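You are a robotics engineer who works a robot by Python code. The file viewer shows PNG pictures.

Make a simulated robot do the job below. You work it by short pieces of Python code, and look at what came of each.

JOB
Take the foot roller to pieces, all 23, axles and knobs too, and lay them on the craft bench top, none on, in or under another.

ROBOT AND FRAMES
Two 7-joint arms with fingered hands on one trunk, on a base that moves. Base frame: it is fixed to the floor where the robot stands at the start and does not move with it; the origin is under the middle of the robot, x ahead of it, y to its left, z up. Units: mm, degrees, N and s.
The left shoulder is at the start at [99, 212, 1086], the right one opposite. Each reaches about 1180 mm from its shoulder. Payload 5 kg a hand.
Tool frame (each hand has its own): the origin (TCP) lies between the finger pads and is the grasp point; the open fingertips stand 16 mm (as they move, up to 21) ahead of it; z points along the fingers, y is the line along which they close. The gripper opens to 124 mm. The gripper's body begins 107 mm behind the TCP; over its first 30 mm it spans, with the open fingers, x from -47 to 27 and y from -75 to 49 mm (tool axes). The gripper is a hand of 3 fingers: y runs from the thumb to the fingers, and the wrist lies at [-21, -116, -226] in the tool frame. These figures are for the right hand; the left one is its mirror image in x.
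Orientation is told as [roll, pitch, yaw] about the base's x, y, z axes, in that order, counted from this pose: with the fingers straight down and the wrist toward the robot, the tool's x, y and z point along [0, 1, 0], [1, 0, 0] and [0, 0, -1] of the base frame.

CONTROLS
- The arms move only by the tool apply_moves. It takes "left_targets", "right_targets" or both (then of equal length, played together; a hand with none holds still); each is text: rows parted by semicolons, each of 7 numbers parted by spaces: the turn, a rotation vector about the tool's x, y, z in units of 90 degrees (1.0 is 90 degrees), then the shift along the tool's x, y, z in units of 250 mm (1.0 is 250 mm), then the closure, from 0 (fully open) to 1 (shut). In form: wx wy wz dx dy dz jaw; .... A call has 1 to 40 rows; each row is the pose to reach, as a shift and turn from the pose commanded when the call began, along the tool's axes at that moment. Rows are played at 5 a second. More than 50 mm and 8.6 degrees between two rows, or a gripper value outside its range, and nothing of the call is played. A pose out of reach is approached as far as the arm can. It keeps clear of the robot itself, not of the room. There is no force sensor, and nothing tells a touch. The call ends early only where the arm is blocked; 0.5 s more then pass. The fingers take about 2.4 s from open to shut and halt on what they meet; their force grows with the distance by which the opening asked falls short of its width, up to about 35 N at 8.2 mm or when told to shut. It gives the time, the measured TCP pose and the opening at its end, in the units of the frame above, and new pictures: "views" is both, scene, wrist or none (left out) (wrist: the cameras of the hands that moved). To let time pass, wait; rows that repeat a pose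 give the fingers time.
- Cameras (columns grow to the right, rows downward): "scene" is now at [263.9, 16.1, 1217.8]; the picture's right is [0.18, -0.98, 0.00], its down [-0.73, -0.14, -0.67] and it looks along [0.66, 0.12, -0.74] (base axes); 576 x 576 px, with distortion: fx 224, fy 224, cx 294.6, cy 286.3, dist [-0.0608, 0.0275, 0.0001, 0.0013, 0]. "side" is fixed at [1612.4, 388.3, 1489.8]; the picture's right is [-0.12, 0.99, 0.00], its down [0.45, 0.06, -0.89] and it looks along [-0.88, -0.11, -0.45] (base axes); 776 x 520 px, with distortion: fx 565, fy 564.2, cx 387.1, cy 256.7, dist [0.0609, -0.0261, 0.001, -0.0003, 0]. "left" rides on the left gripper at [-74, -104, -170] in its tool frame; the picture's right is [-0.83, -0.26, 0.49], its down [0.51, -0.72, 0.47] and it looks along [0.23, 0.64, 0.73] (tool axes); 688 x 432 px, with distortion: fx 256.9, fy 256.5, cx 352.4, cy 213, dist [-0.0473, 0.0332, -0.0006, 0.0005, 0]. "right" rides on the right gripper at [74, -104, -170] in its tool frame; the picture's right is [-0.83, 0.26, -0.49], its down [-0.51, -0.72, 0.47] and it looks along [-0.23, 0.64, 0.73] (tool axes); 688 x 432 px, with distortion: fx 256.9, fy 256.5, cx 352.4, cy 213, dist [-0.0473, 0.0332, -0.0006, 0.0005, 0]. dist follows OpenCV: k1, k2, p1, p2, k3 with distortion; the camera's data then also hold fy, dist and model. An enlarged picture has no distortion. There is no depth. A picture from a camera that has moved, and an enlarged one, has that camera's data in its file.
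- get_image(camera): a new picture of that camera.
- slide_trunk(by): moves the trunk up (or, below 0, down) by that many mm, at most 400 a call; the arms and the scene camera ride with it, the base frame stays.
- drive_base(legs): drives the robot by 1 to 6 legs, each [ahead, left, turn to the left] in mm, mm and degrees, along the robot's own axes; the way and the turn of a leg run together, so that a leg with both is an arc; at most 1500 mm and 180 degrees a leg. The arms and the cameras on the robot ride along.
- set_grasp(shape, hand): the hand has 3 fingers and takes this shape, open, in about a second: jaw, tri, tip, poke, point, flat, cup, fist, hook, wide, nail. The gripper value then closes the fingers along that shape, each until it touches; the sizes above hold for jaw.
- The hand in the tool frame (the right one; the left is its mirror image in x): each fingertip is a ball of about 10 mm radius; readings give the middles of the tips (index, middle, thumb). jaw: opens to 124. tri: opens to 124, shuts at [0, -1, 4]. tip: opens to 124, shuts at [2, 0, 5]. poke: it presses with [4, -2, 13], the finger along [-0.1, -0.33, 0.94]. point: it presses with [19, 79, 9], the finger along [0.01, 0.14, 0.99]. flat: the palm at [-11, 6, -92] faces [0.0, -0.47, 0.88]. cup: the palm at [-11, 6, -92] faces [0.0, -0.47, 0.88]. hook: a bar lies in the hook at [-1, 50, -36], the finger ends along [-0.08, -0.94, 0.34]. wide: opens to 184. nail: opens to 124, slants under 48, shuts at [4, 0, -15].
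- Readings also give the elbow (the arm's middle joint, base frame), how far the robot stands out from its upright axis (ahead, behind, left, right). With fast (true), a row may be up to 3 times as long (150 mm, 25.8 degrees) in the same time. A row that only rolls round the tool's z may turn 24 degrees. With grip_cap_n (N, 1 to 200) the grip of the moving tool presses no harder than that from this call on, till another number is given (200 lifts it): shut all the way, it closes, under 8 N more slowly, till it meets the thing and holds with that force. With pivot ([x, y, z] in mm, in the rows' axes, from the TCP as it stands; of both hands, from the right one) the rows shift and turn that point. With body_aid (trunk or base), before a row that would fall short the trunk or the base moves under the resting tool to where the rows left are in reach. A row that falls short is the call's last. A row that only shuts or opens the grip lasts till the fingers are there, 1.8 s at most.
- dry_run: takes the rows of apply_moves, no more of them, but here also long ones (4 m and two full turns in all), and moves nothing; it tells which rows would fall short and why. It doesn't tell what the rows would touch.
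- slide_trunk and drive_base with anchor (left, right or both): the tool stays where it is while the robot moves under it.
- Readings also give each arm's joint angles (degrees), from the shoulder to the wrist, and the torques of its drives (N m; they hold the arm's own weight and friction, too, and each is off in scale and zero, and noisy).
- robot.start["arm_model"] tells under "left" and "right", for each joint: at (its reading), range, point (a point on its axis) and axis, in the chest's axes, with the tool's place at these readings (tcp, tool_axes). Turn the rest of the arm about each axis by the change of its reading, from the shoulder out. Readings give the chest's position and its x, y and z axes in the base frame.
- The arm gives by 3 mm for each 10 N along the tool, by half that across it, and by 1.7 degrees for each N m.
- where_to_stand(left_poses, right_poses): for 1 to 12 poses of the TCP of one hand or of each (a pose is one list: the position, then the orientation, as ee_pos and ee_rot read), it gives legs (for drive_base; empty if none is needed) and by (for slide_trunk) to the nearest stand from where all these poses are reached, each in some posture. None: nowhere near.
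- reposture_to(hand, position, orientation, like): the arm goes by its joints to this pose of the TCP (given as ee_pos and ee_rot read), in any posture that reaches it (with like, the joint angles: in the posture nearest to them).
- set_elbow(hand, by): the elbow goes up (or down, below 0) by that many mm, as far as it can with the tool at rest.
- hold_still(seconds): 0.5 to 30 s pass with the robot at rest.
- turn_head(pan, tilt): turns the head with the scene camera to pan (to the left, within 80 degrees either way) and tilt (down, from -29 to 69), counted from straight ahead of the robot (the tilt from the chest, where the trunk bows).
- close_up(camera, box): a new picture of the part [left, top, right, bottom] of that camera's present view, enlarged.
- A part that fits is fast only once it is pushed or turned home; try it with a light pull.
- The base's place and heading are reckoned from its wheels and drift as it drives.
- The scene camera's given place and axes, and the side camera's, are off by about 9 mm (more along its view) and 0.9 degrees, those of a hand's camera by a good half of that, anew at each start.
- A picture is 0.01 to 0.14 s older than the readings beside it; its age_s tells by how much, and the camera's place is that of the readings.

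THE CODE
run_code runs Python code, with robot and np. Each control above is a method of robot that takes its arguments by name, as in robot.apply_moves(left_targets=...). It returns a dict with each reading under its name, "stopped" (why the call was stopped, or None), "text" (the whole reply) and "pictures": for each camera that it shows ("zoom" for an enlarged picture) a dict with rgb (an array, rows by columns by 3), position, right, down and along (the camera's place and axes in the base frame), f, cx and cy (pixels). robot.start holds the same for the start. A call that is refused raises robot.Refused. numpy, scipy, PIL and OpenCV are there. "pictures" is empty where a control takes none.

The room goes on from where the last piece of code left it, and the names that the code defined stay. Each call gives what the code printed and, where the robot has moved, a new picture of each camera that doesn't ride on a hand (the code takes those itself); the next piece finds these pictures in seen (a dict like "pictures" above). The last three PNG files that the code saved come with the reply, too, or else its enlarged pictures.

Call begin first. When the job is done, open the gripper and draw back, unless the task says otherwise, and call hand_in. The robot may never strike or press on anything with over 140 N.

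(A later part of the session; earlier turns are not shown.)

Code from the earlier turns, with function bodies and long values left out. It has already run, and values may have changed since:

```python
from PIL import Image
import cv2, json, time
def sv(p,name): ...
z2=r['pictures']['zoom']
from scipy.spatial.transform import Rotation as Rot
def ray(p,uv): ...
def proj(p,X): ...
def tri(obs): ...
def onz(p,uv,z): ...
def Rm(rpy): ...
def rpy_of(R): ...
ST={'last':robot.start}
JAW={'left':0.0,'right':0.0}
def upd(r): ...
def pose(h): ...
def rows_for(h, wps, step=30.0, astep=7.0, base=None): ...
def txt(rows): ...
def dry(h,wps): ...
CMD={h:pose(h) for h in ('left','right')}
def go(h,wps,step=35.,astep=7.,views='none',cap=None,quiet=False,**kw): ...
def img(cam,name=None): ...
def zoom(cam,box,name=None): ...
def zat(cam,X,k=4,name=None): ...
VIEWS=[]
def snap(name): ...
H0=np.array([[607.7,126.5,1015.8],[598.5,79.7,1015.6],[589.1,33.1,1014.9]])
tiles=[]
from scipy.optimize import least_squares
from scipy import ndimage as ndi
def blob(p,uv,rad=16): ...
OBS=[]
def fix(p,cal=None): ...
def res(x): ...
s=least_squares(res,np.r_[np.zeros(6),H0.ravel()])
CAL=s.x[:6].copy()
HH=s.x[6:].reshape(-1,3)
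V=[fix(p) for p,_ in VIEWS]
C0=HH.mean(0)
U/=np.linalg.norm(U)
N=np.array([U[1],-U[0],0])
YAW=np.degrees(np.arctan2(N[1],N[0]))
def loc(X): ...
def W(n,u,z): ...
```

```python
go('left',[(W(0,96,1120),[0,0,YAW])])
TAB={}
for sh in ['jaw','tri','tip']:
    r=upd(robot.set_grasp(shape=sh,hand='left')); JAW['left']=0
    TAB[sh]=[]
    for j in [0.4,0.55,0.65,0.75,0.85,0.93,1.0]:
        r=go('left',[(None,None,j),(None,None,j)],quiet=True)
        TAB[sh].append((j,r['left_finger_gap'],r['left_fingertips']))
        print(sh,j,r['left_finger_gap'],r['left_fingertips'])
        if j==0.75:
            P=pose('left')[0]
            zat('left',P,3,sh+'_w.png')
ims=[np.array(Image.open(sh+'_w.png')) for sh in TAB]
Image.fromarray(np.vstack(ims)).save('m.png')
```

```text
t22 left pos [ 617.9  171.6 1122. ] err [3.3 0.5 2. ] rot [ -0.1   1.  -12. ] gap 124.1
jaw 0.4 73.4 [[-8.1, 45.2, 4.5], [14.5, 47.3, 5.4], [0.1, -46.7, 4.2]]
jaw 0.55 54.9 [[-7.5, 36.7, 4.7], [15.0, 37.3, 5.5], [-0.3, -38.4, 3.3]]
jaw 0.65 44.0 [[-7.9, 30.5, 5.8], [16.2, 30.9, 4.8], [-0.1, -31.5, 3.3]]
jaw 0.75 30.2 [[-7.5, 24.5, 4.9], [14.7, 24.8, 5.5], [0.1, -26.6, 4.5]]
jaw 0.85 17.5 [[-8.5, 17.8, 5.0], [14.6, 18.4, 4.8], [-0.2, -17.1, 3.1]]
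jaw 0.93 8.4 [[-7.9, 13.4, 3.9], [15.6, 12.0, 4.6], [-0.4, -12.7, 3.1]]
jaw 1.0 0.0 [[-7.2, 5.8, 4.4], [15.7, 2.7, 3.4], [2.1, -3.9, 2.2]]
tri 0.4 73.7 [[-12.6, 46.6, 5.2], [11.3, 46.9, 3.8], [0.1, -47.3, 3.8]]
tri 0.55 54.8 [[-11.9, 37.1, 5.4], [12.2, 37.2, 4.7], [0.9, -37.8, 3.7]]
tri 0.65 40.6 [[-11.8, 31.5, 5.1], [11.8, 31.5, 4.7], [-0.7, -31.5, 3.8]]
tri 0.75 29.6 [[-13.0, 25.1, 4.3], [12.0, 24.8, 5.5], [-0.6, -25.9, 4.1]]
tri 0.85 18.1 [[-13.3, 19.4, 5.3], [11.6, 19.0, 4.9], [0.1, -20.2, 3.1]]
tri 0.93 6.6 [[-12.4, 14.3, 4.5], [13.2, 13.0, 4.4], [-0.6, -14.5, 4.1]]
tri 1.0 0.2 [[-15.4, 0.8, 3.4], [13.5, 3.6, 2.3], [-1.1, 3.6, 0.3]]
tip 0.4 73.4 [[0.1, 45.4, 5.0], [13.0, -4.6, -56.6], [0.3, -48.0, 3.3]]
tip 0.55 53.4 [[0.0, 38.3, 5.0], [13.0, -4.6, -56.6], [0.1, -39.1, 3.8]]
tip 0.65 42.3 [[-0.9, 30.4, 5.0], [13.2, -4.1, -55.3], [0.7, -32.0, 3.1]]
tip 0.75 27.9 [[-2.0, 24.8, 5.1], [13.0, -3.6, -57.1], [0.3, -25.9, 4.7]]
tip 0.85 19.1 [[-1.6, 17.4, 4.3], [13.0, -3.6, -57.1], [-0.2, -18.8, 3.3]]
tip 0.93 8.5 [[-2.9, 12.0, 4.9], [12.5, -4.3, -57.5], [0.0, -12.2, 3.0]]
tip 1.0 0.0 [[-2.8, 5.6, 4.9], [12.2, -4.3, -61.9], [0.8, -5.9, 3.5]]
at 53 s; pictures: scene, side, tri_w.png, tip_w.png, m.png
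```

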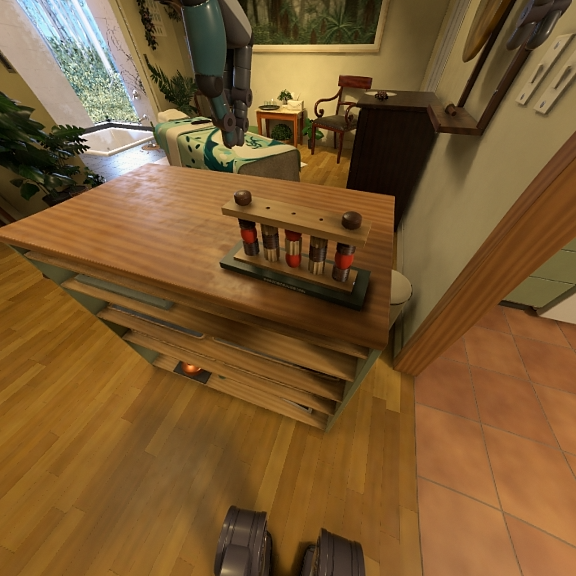

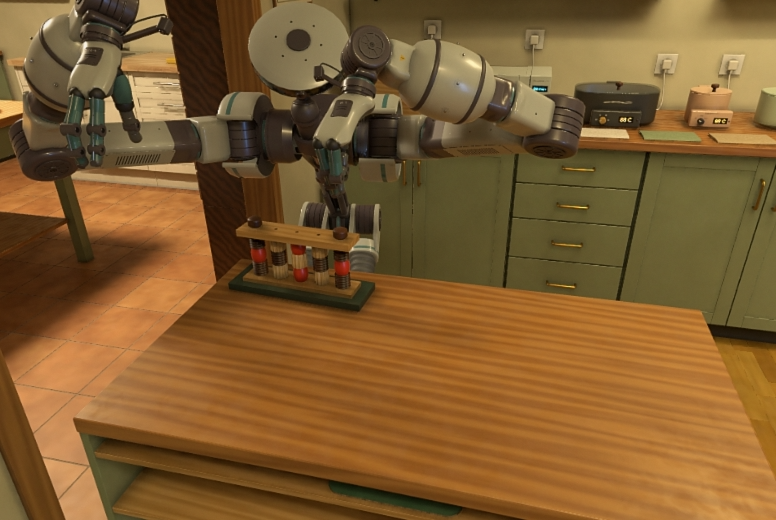

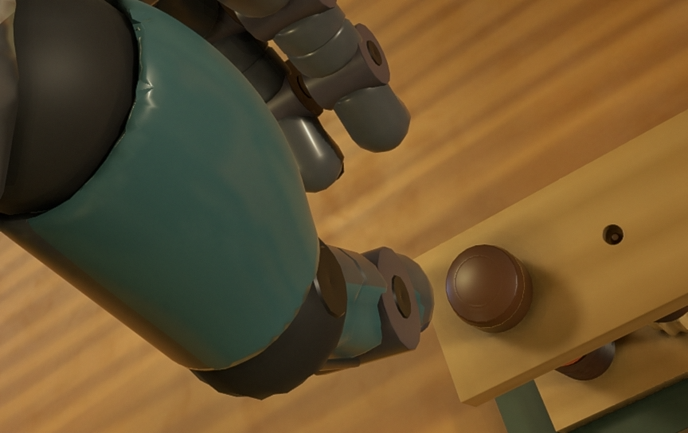

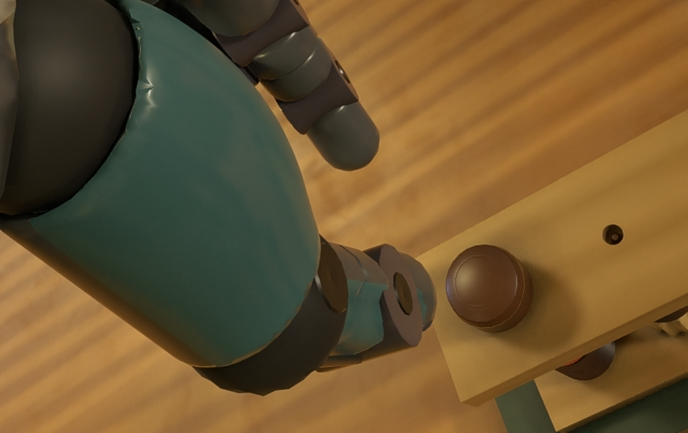

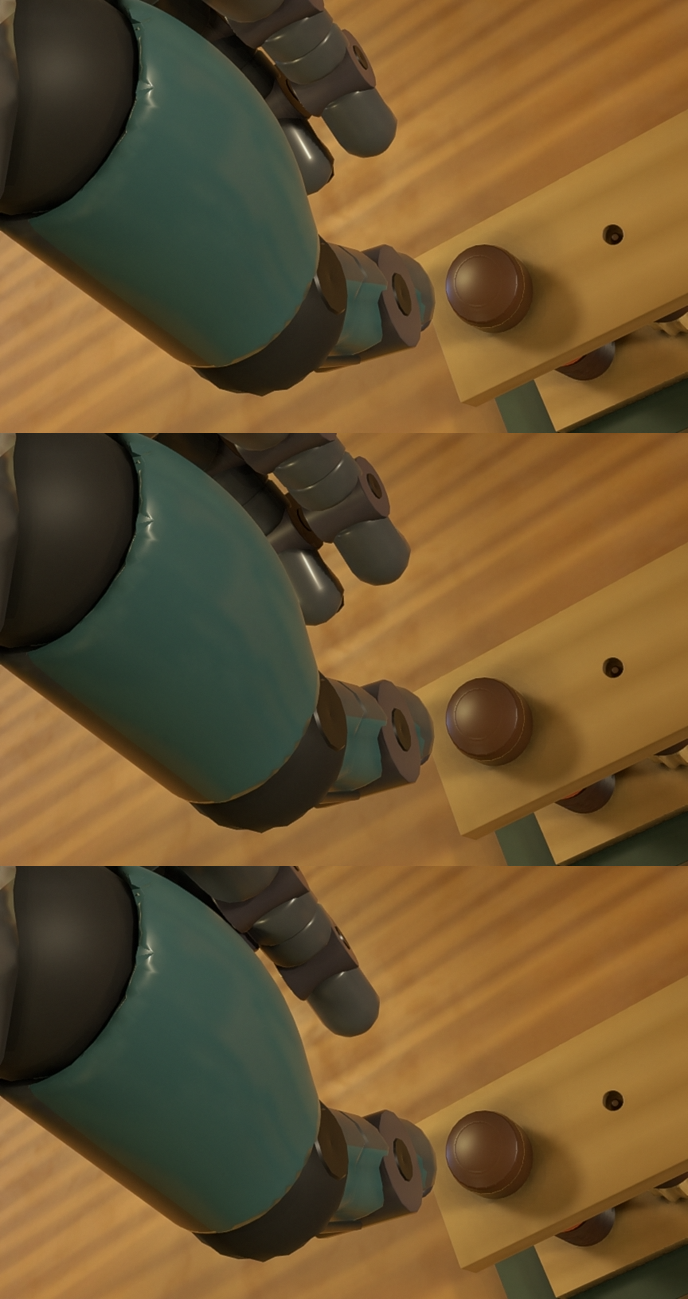

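```python
def rebase(h='left'): CMD[h]=pose(h)
def fine(p,rpy,h='left',tol=0.7,n=3,jaw=None,step=35):
    p=np.array(p,float)
    for i in range(n):
        rebase(h); r=go(h,[(p,rpy,jaw),(None,None,None)],quiet=True,step=step)
        q,R=pose(h); ea=np.degrees(np.linalg.norm(Rot.from_matrix(R.T@Rm(rpy)).as_rotvec()))
        if np.linalg.norm(q-p)<tol and ea<0.4: break
    CMD[h]=(p,Rm(rpy))
    print('fine t%.0f'%r['time'],'loc',loc(q),'err',q-p,'ang %.1f'%ea,'n',i+1,'gap',r[h+'_finger_gap'])
    return r
def wz(X,k=4,name=None): return fix(zat('left',X,k,name))
RY=[0,0,YAW]
go('left',[(None,None,0.0)],quiet=True)
upd(robot.set_grasp(shape='tri',hand='left')); JAW['left']=0
fine(W(-1.6,96.2,1065),RY,jaw=0.6)
r=go('left',[(W(-1.6,96.2,1036),None,None,10),(None,None,None)])
wz(W(0,96,1028),4,'a.png'); zat('side',W(0,96,1028),8,'b.png'); zat('scene',W(0,96,1028),6,'c.png')
```

```text
fine t62 loc [  -2.4   95.  1063.9] err [-1.  -1.  -1.1] ang 0.4 n 3 gap 48.8
t63 left pos [ 612.   171.1 1035.3] err [-1.  -0.5 -0.7] rot [ -0.2  -0.3 -11.8] gap 48.8
at 63 s; pictures: scene, side, a.png, b.png, c.png
```

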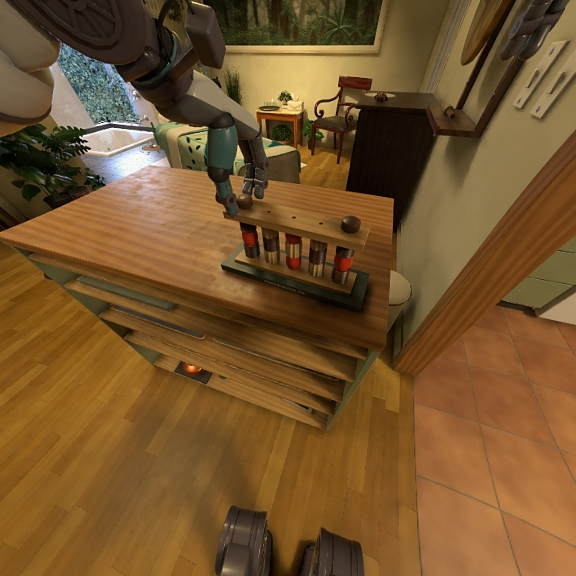

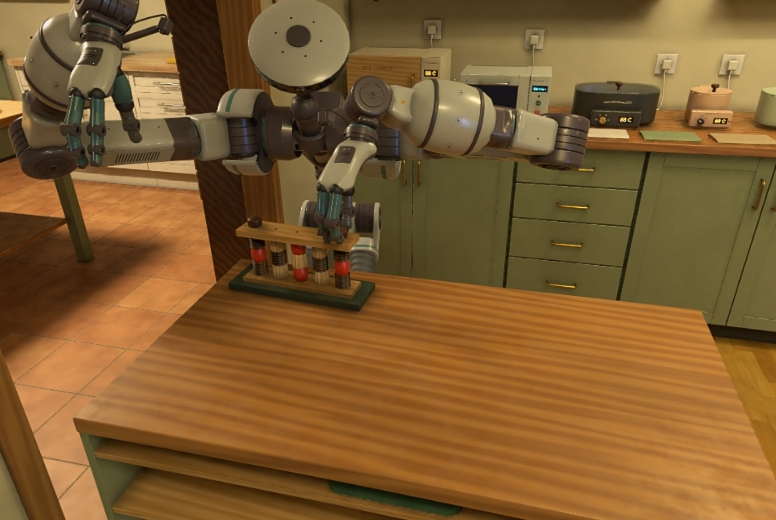

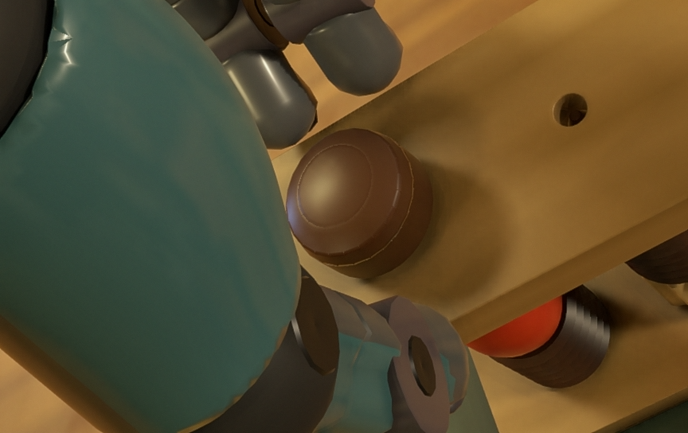

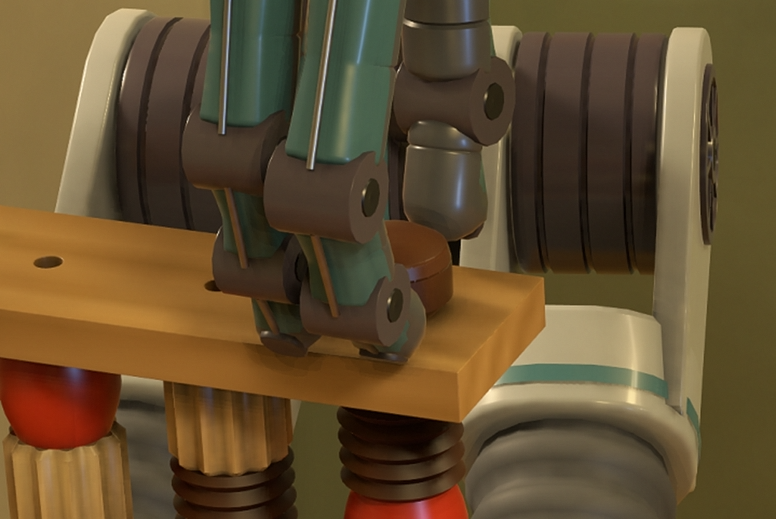

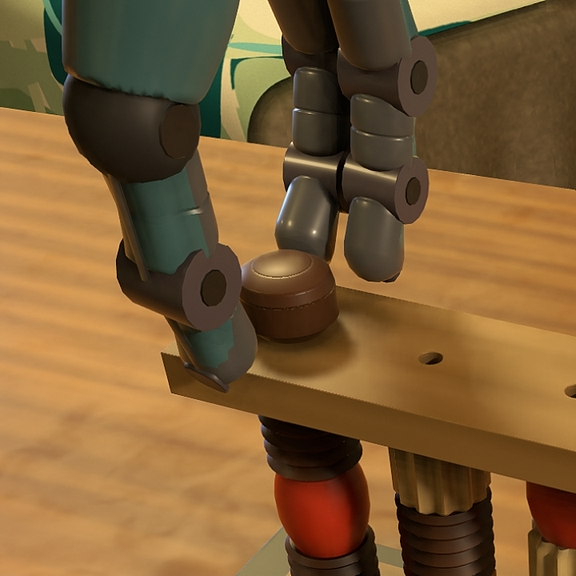

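```python
def tips(h='left'):
    p,R=pose(h); return np.array([loc(p+R@np.array(t)) for t in ST['last'][h+'_fingertips']])
def st(r,h='left'):
    p,R=pose(h); print('  loc',loc(p),'err',loc(p)-loc(CMD[h][0]),'rot',np.array(r[h+'_ee_rot']),'gap',r[h+'_finger_gap'],'tq',np.array(r[h+'_joint torques']))
r=go('left',[(W(-1.0,96.8,1034.5),None,None,10),(None,None,None)],quiet=True); st(r)
r=go('left',[(None,None,1.0),(None,None,1.0),(None,None,1.0)],cap=25,quiet=True); st(r); print(tips())
zat('side',W(0,96,1028),8,'a.png')
for dz in (2,4,6):
    r=go('left',[(W(-1.0,96.8,1034.5+dz),None,None,10),(None,None,None)],quiet=True); st(r)
print(tips())
zat('side',W(0,96,1028),8,'b.png'); zat('scene',W(0,96,1028),6,'c.png')
```

```text
loc [  -1.2   94.4 1034.2] err [-0.2 -2.4 -0.3] rot [ -0.2  -0.3 -11.8] gap 48.8 tq [33.8 -1.9 11.  -5.4 -1.1  0.7  0.5]
  loc [  -0.9   94.4 1033.7] err [ 0.1 -2.4 -0.8] rot [ -0.2  -0.3 -11.8] gap 21.6 tq [34.4 -1.9 11.4 -4.7 -1.2  0.5  0.6]
[[  18.7   83.3 1028. ]
 [  20.5  107.8 1030. ]
 [ -21.4   94.5 1031.2]]
  loc [  -1.2   95.  1034.2] err [-0.2 -1.8 -2.3] rot [ -0.2  -0.3 -11.8] gap 20.2 tq [37.9 -2.2 12.4 -6.5 -1.8  0.5  0.6]
  loc [   0.1   95.4 1035.3] err [ 1.1 -1.4 -3.2] rot [ -0.2  -0.3 -11.7] gap 19.3 tq [39.  -1.9 13.4 -7.5 -2.   0.6  0.5]
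  loc [   0.1   94.6 1037.1] err [ 1.1 -2.2 -3.4] rot [ -0.2  -0.3 -11.8] gap 19.2 tq [39.4 -1.5 13.1 -8.2 -2.5  0.5  0.5]
[[  19.6   82.1 1031.4]
 [  19.4  107.4 1031.4]
 [ -20.1   94.4 1034.4]]
at 68 s; pictures: scene, side, a.png, b.png, c.png
```

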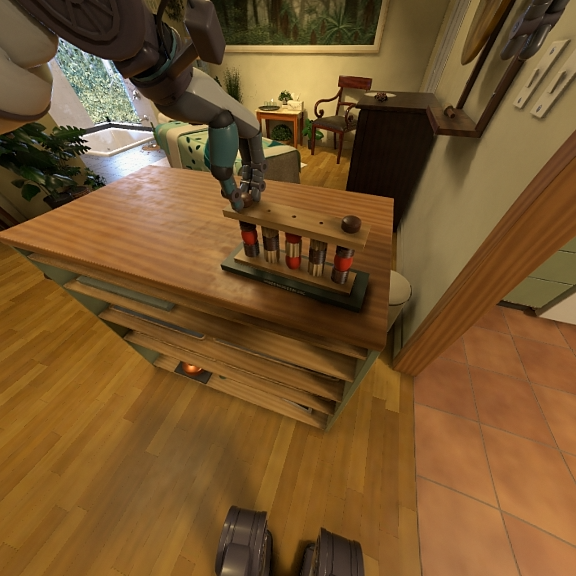

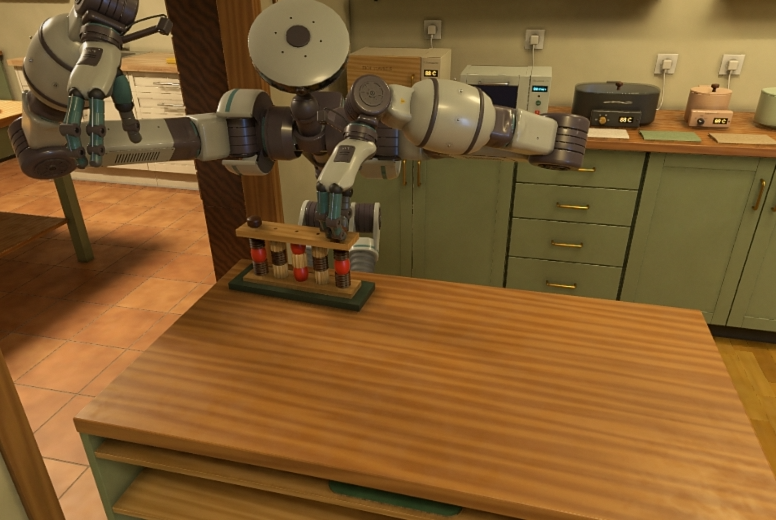

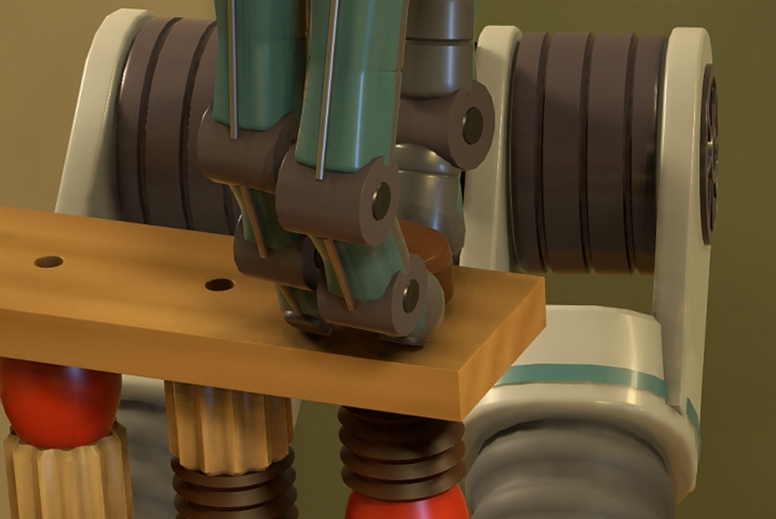

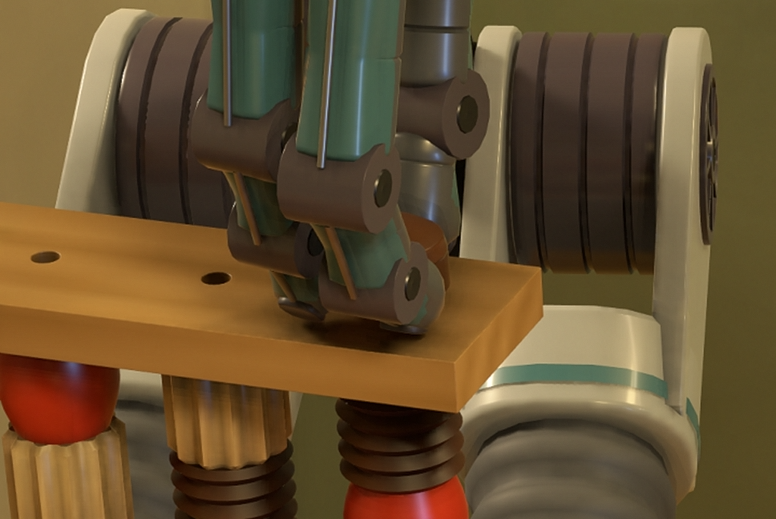

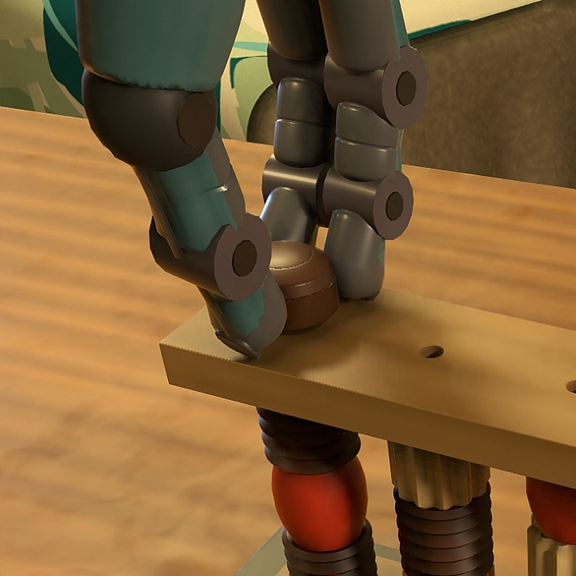

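```python
zA=zoom('side',[220,200,390,320],'a.png')
zB=zoom('side',[320,265,385,315])
r=go('left',[(W(-1.0,96.8,1034.5),None,None,2),(None,None,None)],quiet=True); st(r)
zC=zoom('side',[320,265,385,315])
zD=zoom('side',[220,200,390,320])
Image.fromarray(np.vstack([zB['rgb'],zC['rgb']])).save('b.png')
d1=np.abs(zA['rgb'].astype(int)-z2['rgb']).clip(0,63)*4; d2=np.abs(zD['rgb'].astype(int)-z2['rgb']).clip(0,63)*4
Image.fromarray(np.vstack([d1,d2]).astype(np.uint8)).save('c.png')
```

```text
loc [  -1.2   96.8 1033.5] err [-0.2 -0.  -1. ] rot [ -0.1  -0.5 -11.5] gap 19.2 tq [34.7 -1.8 11.4 -5.4 -1.2  0.3  0.5]
at 69 s; pictures: scene, side, a.png, b.png, c.png
```

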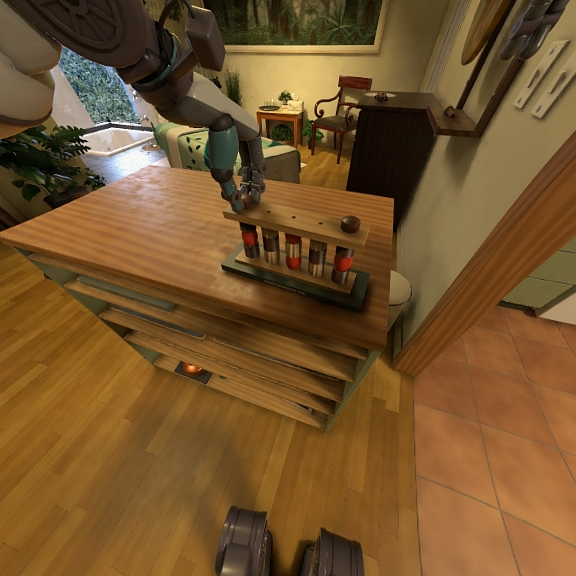

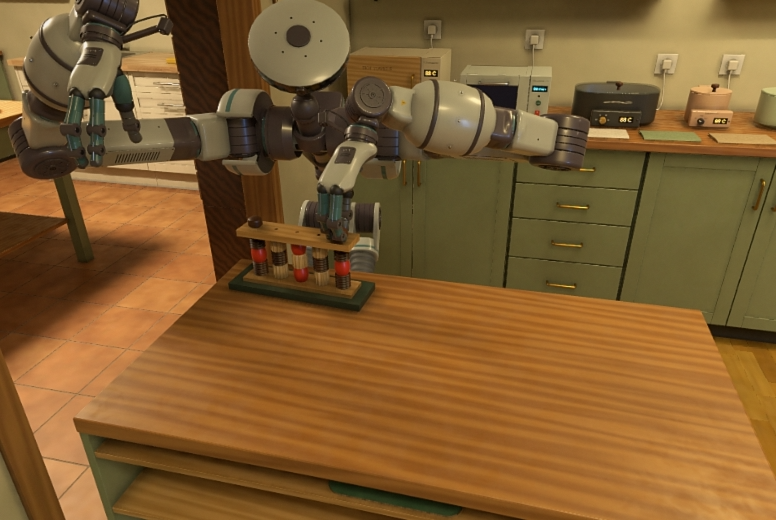

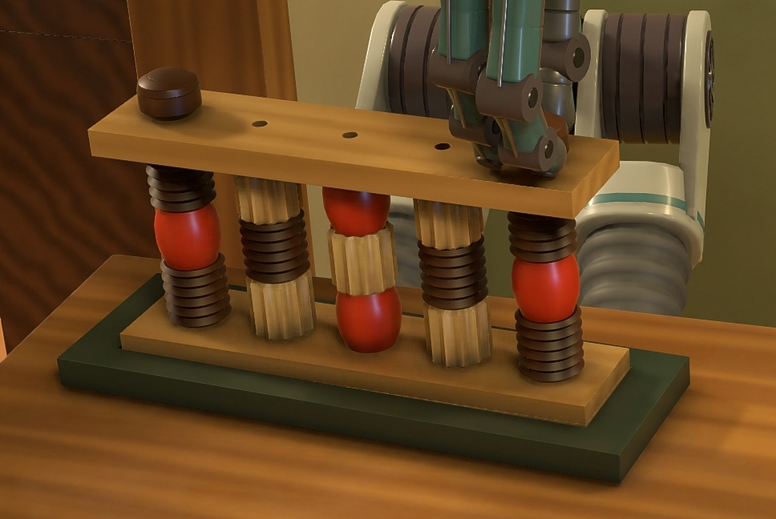

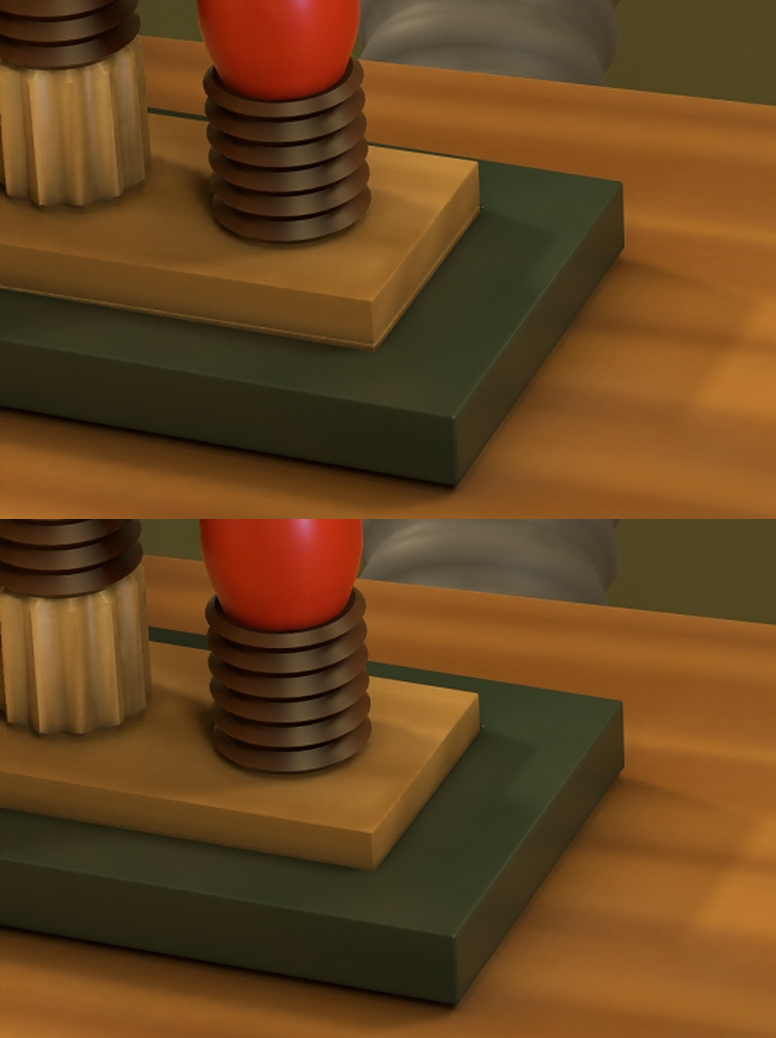

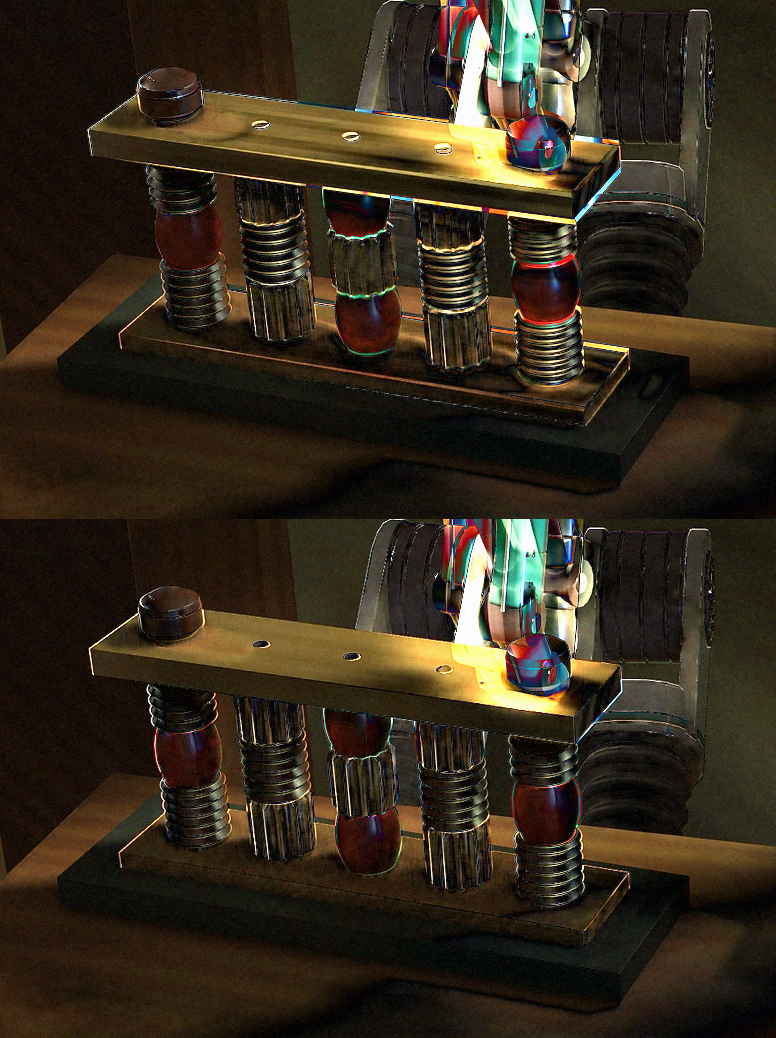

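```python
r=upd(robot.hold_still(seconds=0.5)); print([l for l in r['text'].split('\n') if 'allow' in l or 'left_joint' in l])
K1=W(0,96.5,1034.5)
def tcp_at(K,yaw,off=1.2):
    return K-Rm([0,0,yaw])[:,1]*off
w0=wz(W(0,96,1028),6)
ims=[w0['rgb']]
for dy in (5,10,20):
    r=go('left',[(tcp_at(K1,YAW+dy),[0,0,YAW+dy]),(None,None,None)],astep=3,quiet=True); st(r)
ims.append(wz(W(0,96,1028),6)['rgb'])
Image.fromarray(np.vstack(ims)).save('a.png')
zD=zoom('side',[220,200,390,320],'b.png')
```

```text
['left_joint angles: [137.4, 61.6, -76.4, 132.2, 77.6, -84.6, 59.7]', 'left_joint torques: [35.12, -2.21, 11.34, -4.9, -0.81, 0.41, 0.49]']
  loc [  -1.    93.5 1034.7] err [ 0.2 -2.9  0.2] rot [-0.1 -0.1 -6.8] gap 19.7 tq [34.2 -1.9 11.2 -4.6 -0.6  0.4  0.5]
  loc [  -0.8   94.3 1033.8] err [ 0.3 -2.  -0.7] rot [-0.2 -0.1 -2.3] gap 19.1 tq [35.7 -0.9 10.6 -5.9 -1.5 -0.4  0.4]
  loc [  -0.8   96.1 1034.1] err [ 0.3 -0.  -0.4] rot [0.  0.  8.3] gap 19.5 tq [35.6 -2.5 10.6 -4.7 -0.9  0.   0.4]
at 72 s; pictures: scene, side, a.png, b.png
```

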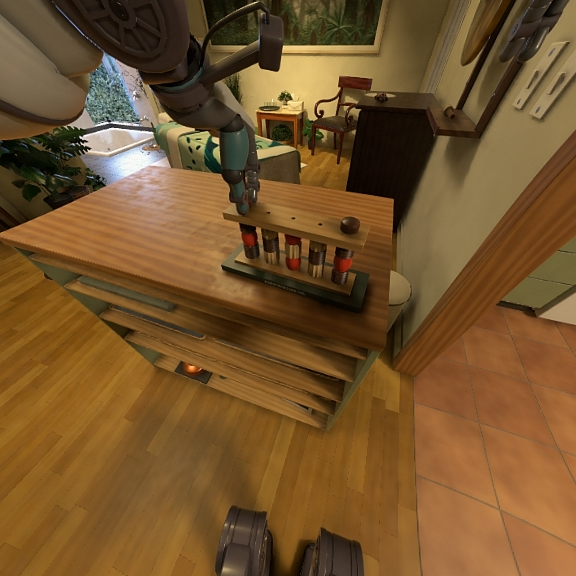

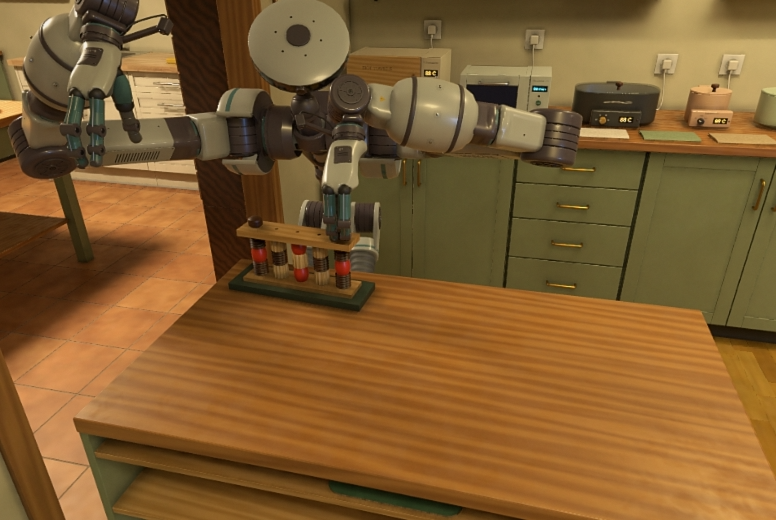

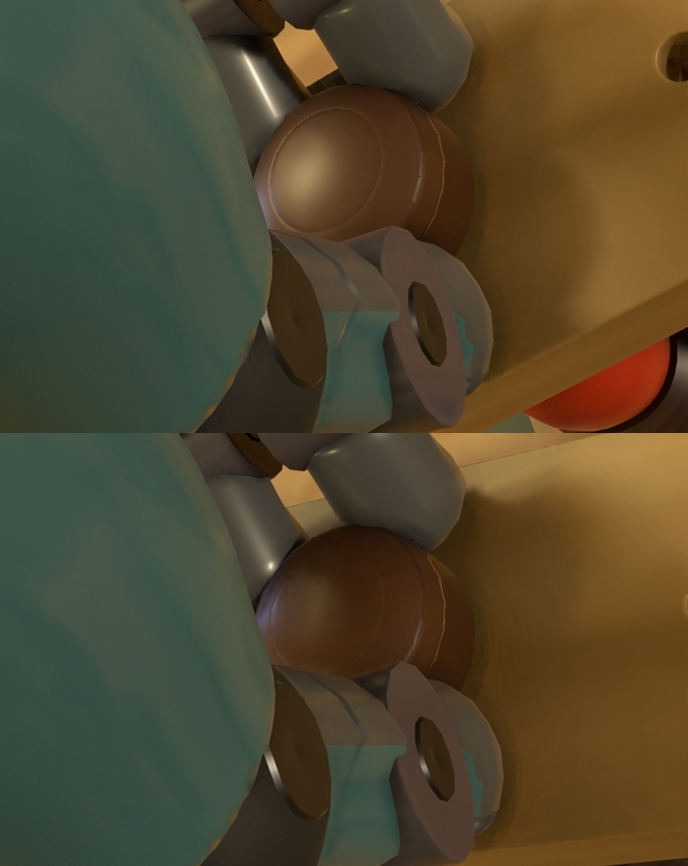

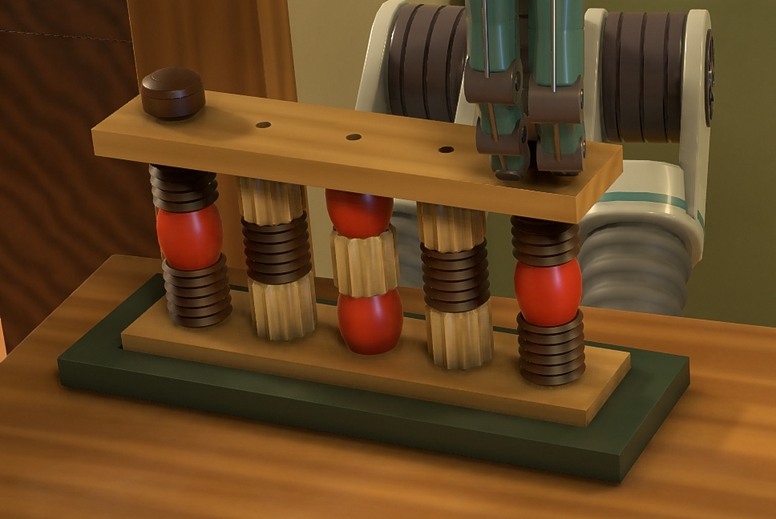

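```python
print(dry('left',[(tcp_at(K1,y),[0,0,y]) for y in (20,35,50,65,80)]))
for y in (20,35,50):
    r=go('left',[(tcp_at(K1,y),[0,0,y]),(None,None,None)],astep=4,quiet=True); st(r); print(tips(), r['left_joint angles'])
r=go('left',[(None,None,0.62),(None,None,0.62)],quiet=True); st(r)
r=go('left',[(tcp_at(K1,50)+[0,0,70],None,None,15),(None,[0,0,YAW])],quiet=True); st(r)
k2=np.array(Image.open('k2.png'))
k3=zoom('side',[310,215,375,260])
Image.fromarray(np.vstack([k2,k3['rgb']])).save('a.png')
zoom('scene',[215,180,275,240],'b.png')
```

```text
every row is in reach
left fingertips at the last pose, as now bent (base frame): [[629.0, 187.0, 1029.0], [605.0, 192.0, 1030.0], [613.0, 150.0, 1031.0]]
  loc [   0.1   95.8 1033.9] err [ 1.1 -0.  -0.6] rot [ 0.1 -0.2 20. ] gap 20.2 tq [37.5 -1.6 10.5 -5.4 -1.  -0.3  0.5]
[[  22.9   94.9 1028.2]
 [  11.1  117.3 1029.3]
 [ -15.9   83.3 1030.7]] [140.1, 53.2, -79.4, 132.4, 73.5, -105.2, 93.3]
  loc [  -0.2   93.7 1033.7] err [ 0.6 -1.9 -0.8] rot [ 0.1 -0.1 34.9] gap 19.5 tq [35.6 -4.  10.2 -4.   0.  -0.2  0.4]
[[  22.    97.7 1029.2]
 [   5.   117.3 1029.1]
 [ -13.2   78.6 1030.4]] [149.7, 49.3, -89.7, 130.4, 78.6, -108.9, 109.8]
  loc [  -0.1   93.7 1033.9] err [ 0.5 -1.8 -0.6] rot [ 0.2 -0.2 50.1] gap 20.6 tq [39.1 -3.2 10.5 -5.4 -0.5 -0.7  0.4]
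[[  20.3  103.3 1029.4]
 [  -1.3  117.8 1029.3]
 [  -9.6   76.5 1031. ]] [152.0, 45.2, -94.2, 127.4, 83.6, -114.1, 125.1]
  loc [  -1.9   92.7 1033.7] err [-1.4 -2.8 -0.8] rot [ 0.2 -0.1 50.1] gap 47.8 tq [39.7 -3.2 10.7 -6.5 -1.1 -0.5  0.6]
  loc [  -0.2   95.6 1105.4] err [0.4 0.1 0.9] rot [  0.2  -0.3 -12.1] gap 48.1 tq [33.6 -4.8 11.  -7.4 -0.9  0.7  0.6]
at 81 s; pictures: scene, side, a.png, b.png
```

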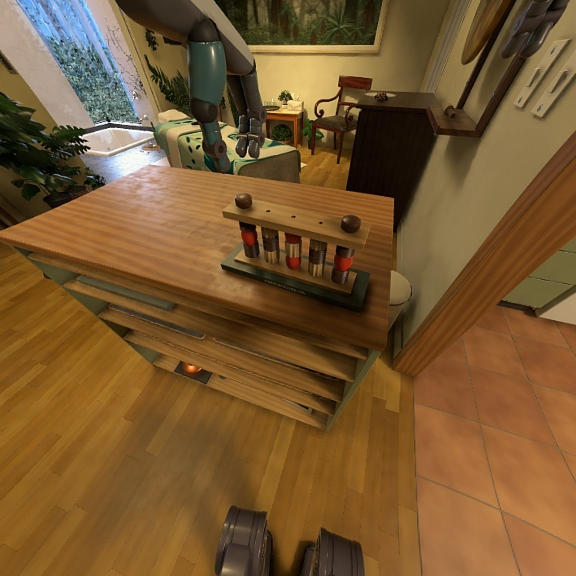

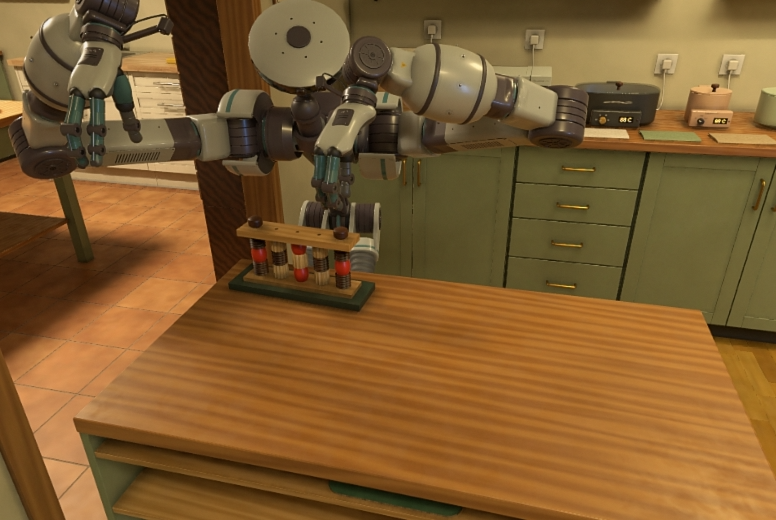

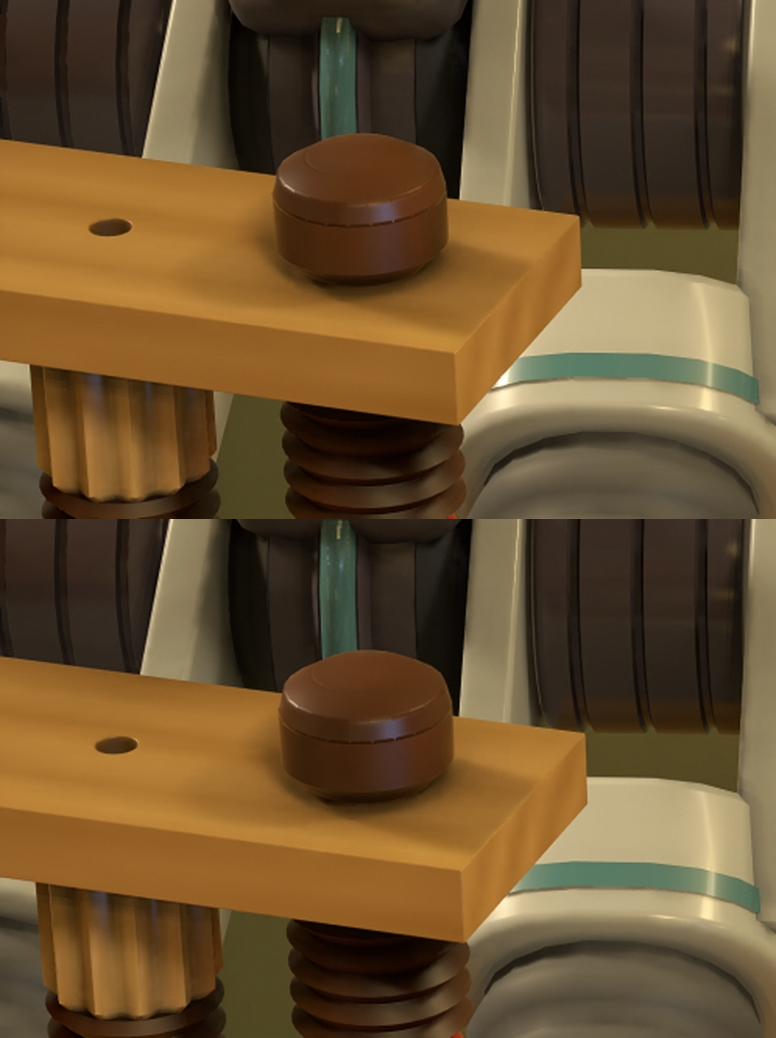

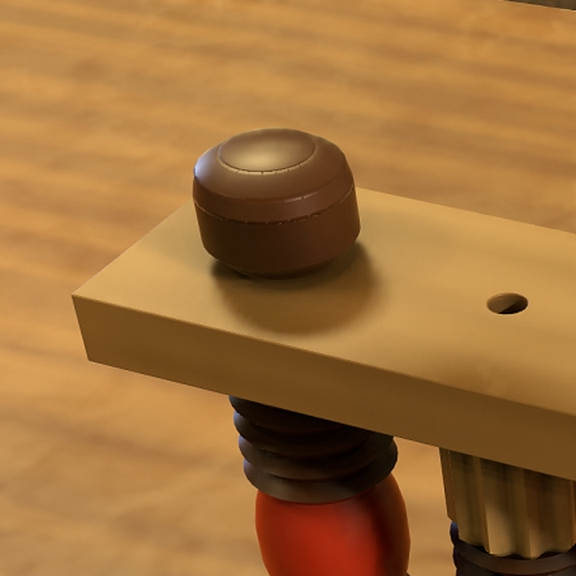

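```python
def shift(a,b,box):
    x0,y0,x1,y1=box
    def g(i):
        i=cv2.GaussianBlur(cv2.cvtColor(i,cv2.COLOR_RGB2GRAY).astype(np.float32),(0,0),1.2)
        return np.hypot(cv2.Sobel(i,cv2.CV_32F,1,0),cv2.Sobel(i,cv2.CV_32F,0,1))
    A,B=g(a),g(b); m=25
    X0,Y0=max(0,x0-m),max(0,y0-m)
    c=cv2.matchTemplate(B[Y0:y1+m,X0:x1+m],A[y0:y1,x0:x1],cv2.TM_CCOEFF_NORMED)
    j,i=np.unravel_index(c.argmax(),c.shape)
    f=lambda l,c_,r:(l-r)/(2*(l-2*c_+r))
    try: return np.round([i+f(*c[j,i-1:i+2])+X0-x0, j+f(*c[j-1:j+2,i])+Y0-y0, c.max()],2)
    except Exception: return np.array([i+X0-x0,j+Y0-y0,c.max()])
np.set_printoptions(precision=2)
for n,b in [('hole',(80,210,140,245)),('corner',(430,335,490,400)),('knob seam',(265,190,460,240)),('knob bottom',(265,250,460,295)),('knob top',(275,128,320,175))]:
    print(n,shift(k2,k3['rgb'],b))
np.set_printoptions(precision=1)
a=cv2.resize(k2[120:300,260:470],None,fx=3.5,fy=3.5,interpolation=cv2.INTER_CUBIC); b=cv2.resize(k3['rgb'][119:299,266:476],None,fx=3.5,fy=3.5,interpolation=cv2.INTER_CUBIC)
Image.fromarray((np.hstack([a,b]).astype(float)*1.6).clip(0,255).astype(np.uint8)).save('a.png')
```

```text
hole [ 5.89 -1.19  0.99]
corner [ 6.05 -1.71  0.94]
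knob seam [ 5.62 -2.06  0.66]
knob bottom [ 6.16 -1.87  0.96]
knob top [ 5.79 -2.23  0.88]
at 81 s; pictures: a.png
```

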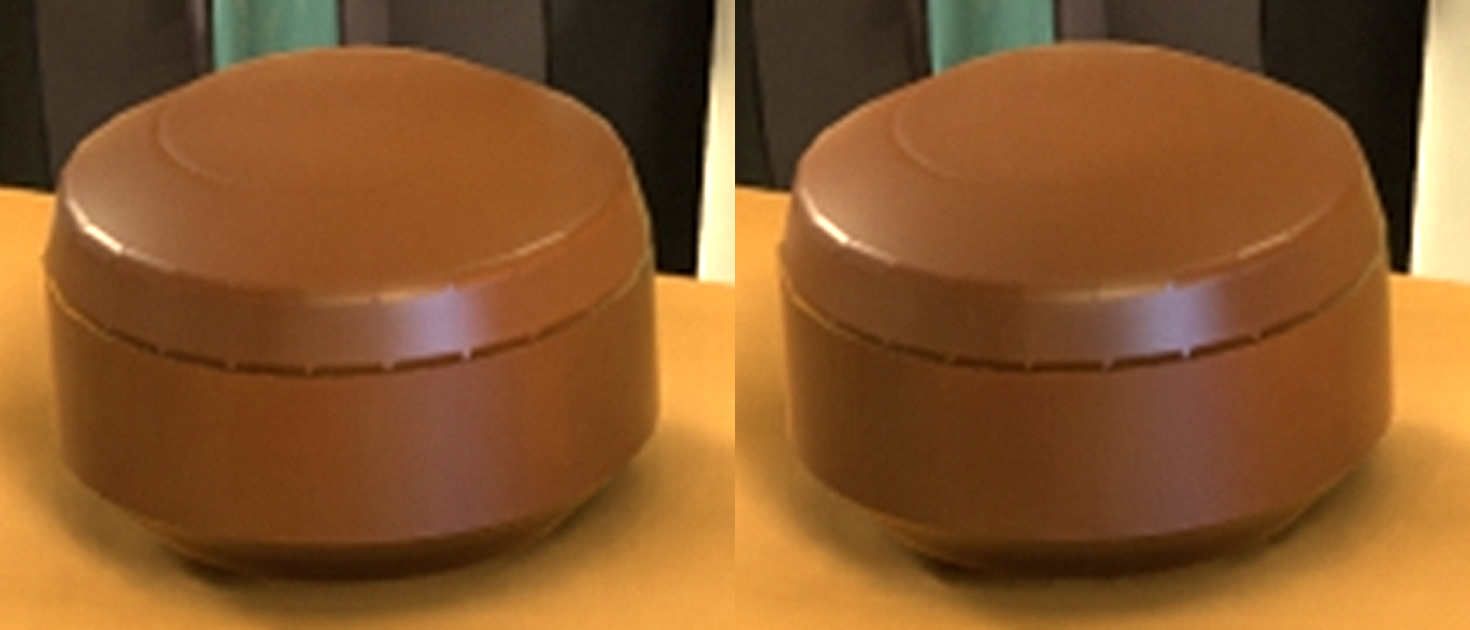

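```python
LY=[0,0,-32]
rebase('left'); go('left',[(W(0,150,1120),LY)])
r=upd(robot.set_grasp(shape='poke',hand='right')); JAW['right']=0
print(r['right_fingertips'])
RP=[22,0,10]
PK=np.array([4,-2,13.])
def poke_tcp(X,rpy): return np.array(X)-Rm(rpy)@PK
rebase('right')
print(dry('right',[([660,-130,1180],[10,0,5]),(poke_tcp(W(0,20,1080),RP),RP),(poke_tcp(W(0,20,1010),RP),RP)]))
r=go('right',[([660,-130,1180],[10,0,5]),(poke_tcp(W(0,20,1075),RP),RP)])
print(r['text'])
img('right','r.png')
```

```text
t82 left pos [ 624.5  224.6 1120.2] err [-1.1  0.7  0.2] rot [  0.   -0.1 -31.7] gap 48.1
[[4.6, 2.4, 4.6], [-12.7, -3.2, -54.8], [19.6, 0.3, -42.9]]
every row is in reach
right fingertips at the last pose, as now bent (base frame): [[605.0, 95.0, 1016.0], [604.0, 56.0, 1066.0], [601.0, 90.0, 1066.0]]
t86 right pos [ 601.3   91.  1083.5] err [-1.1  2.4 -2.1] rot [22.  -0.2 10. ] gap 0.0
time: 86.3
left_ee_pos: [624.7, 222.6, 1120.5]
left_ee_rot: [-0.3, 0.2, -31.6]
left_finger_gap: 48.1
left_shape: tri
left_fingertips: [[-11.7, 33.7, 4.9], [12.7, 32.7, 5.3], [-0.1, -34.2, 3.7]]
left_joint angles: [146.3, 66.5, -77.8, 120.9, 97.4, -78.5, 26.9]
left_joint torques: [31.99, -5.07, 11.43, -6.09, -0.12, 0.92, 0.54]
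left_elbow: [304.0, 636.8, 1171.6]
right_ee_pos: [601.3, 91.0, 1083.5]
right_ee_rot: [22.0, -0.2, 10.0]
right_finger_gap: 0.0
right_shape: poke
right_fingertips: [[4.9, -0.3, 3.7], [-13.7, -3.7, -56.7], [8.4, -5.7, -49.1]]
right_joint angles: [125.4, 31.5, -61.0, 125.6, -109.0, 89.8, -92.7]
right_joint torques: [35.55, 0.48, 14.17, -2.11, -0.92, -1.09, 0.1]
right_elbow: [523.6, -434.2, 1098.4]
right joints allow a turn about the tool's z of: [300.0, -60.0]
trunk travel left (down, up): [-274.0, 289.0]
robot x, y, heading: [1.0, 0.4, -0.1]
stands out: [704.0, 297.0, 721.0, 523.0]
chest position: [81.6, 0.8, 1099.5]
chest axes: [[0.8081, -0.0001, -0.5891], [0.0001, 1.0, 0.0], [0.5891, -0.0001, 0.8081]]
head pan, tilt: [10.6, 47.9]
at 86 s; pictures: scene, side, r.png
```

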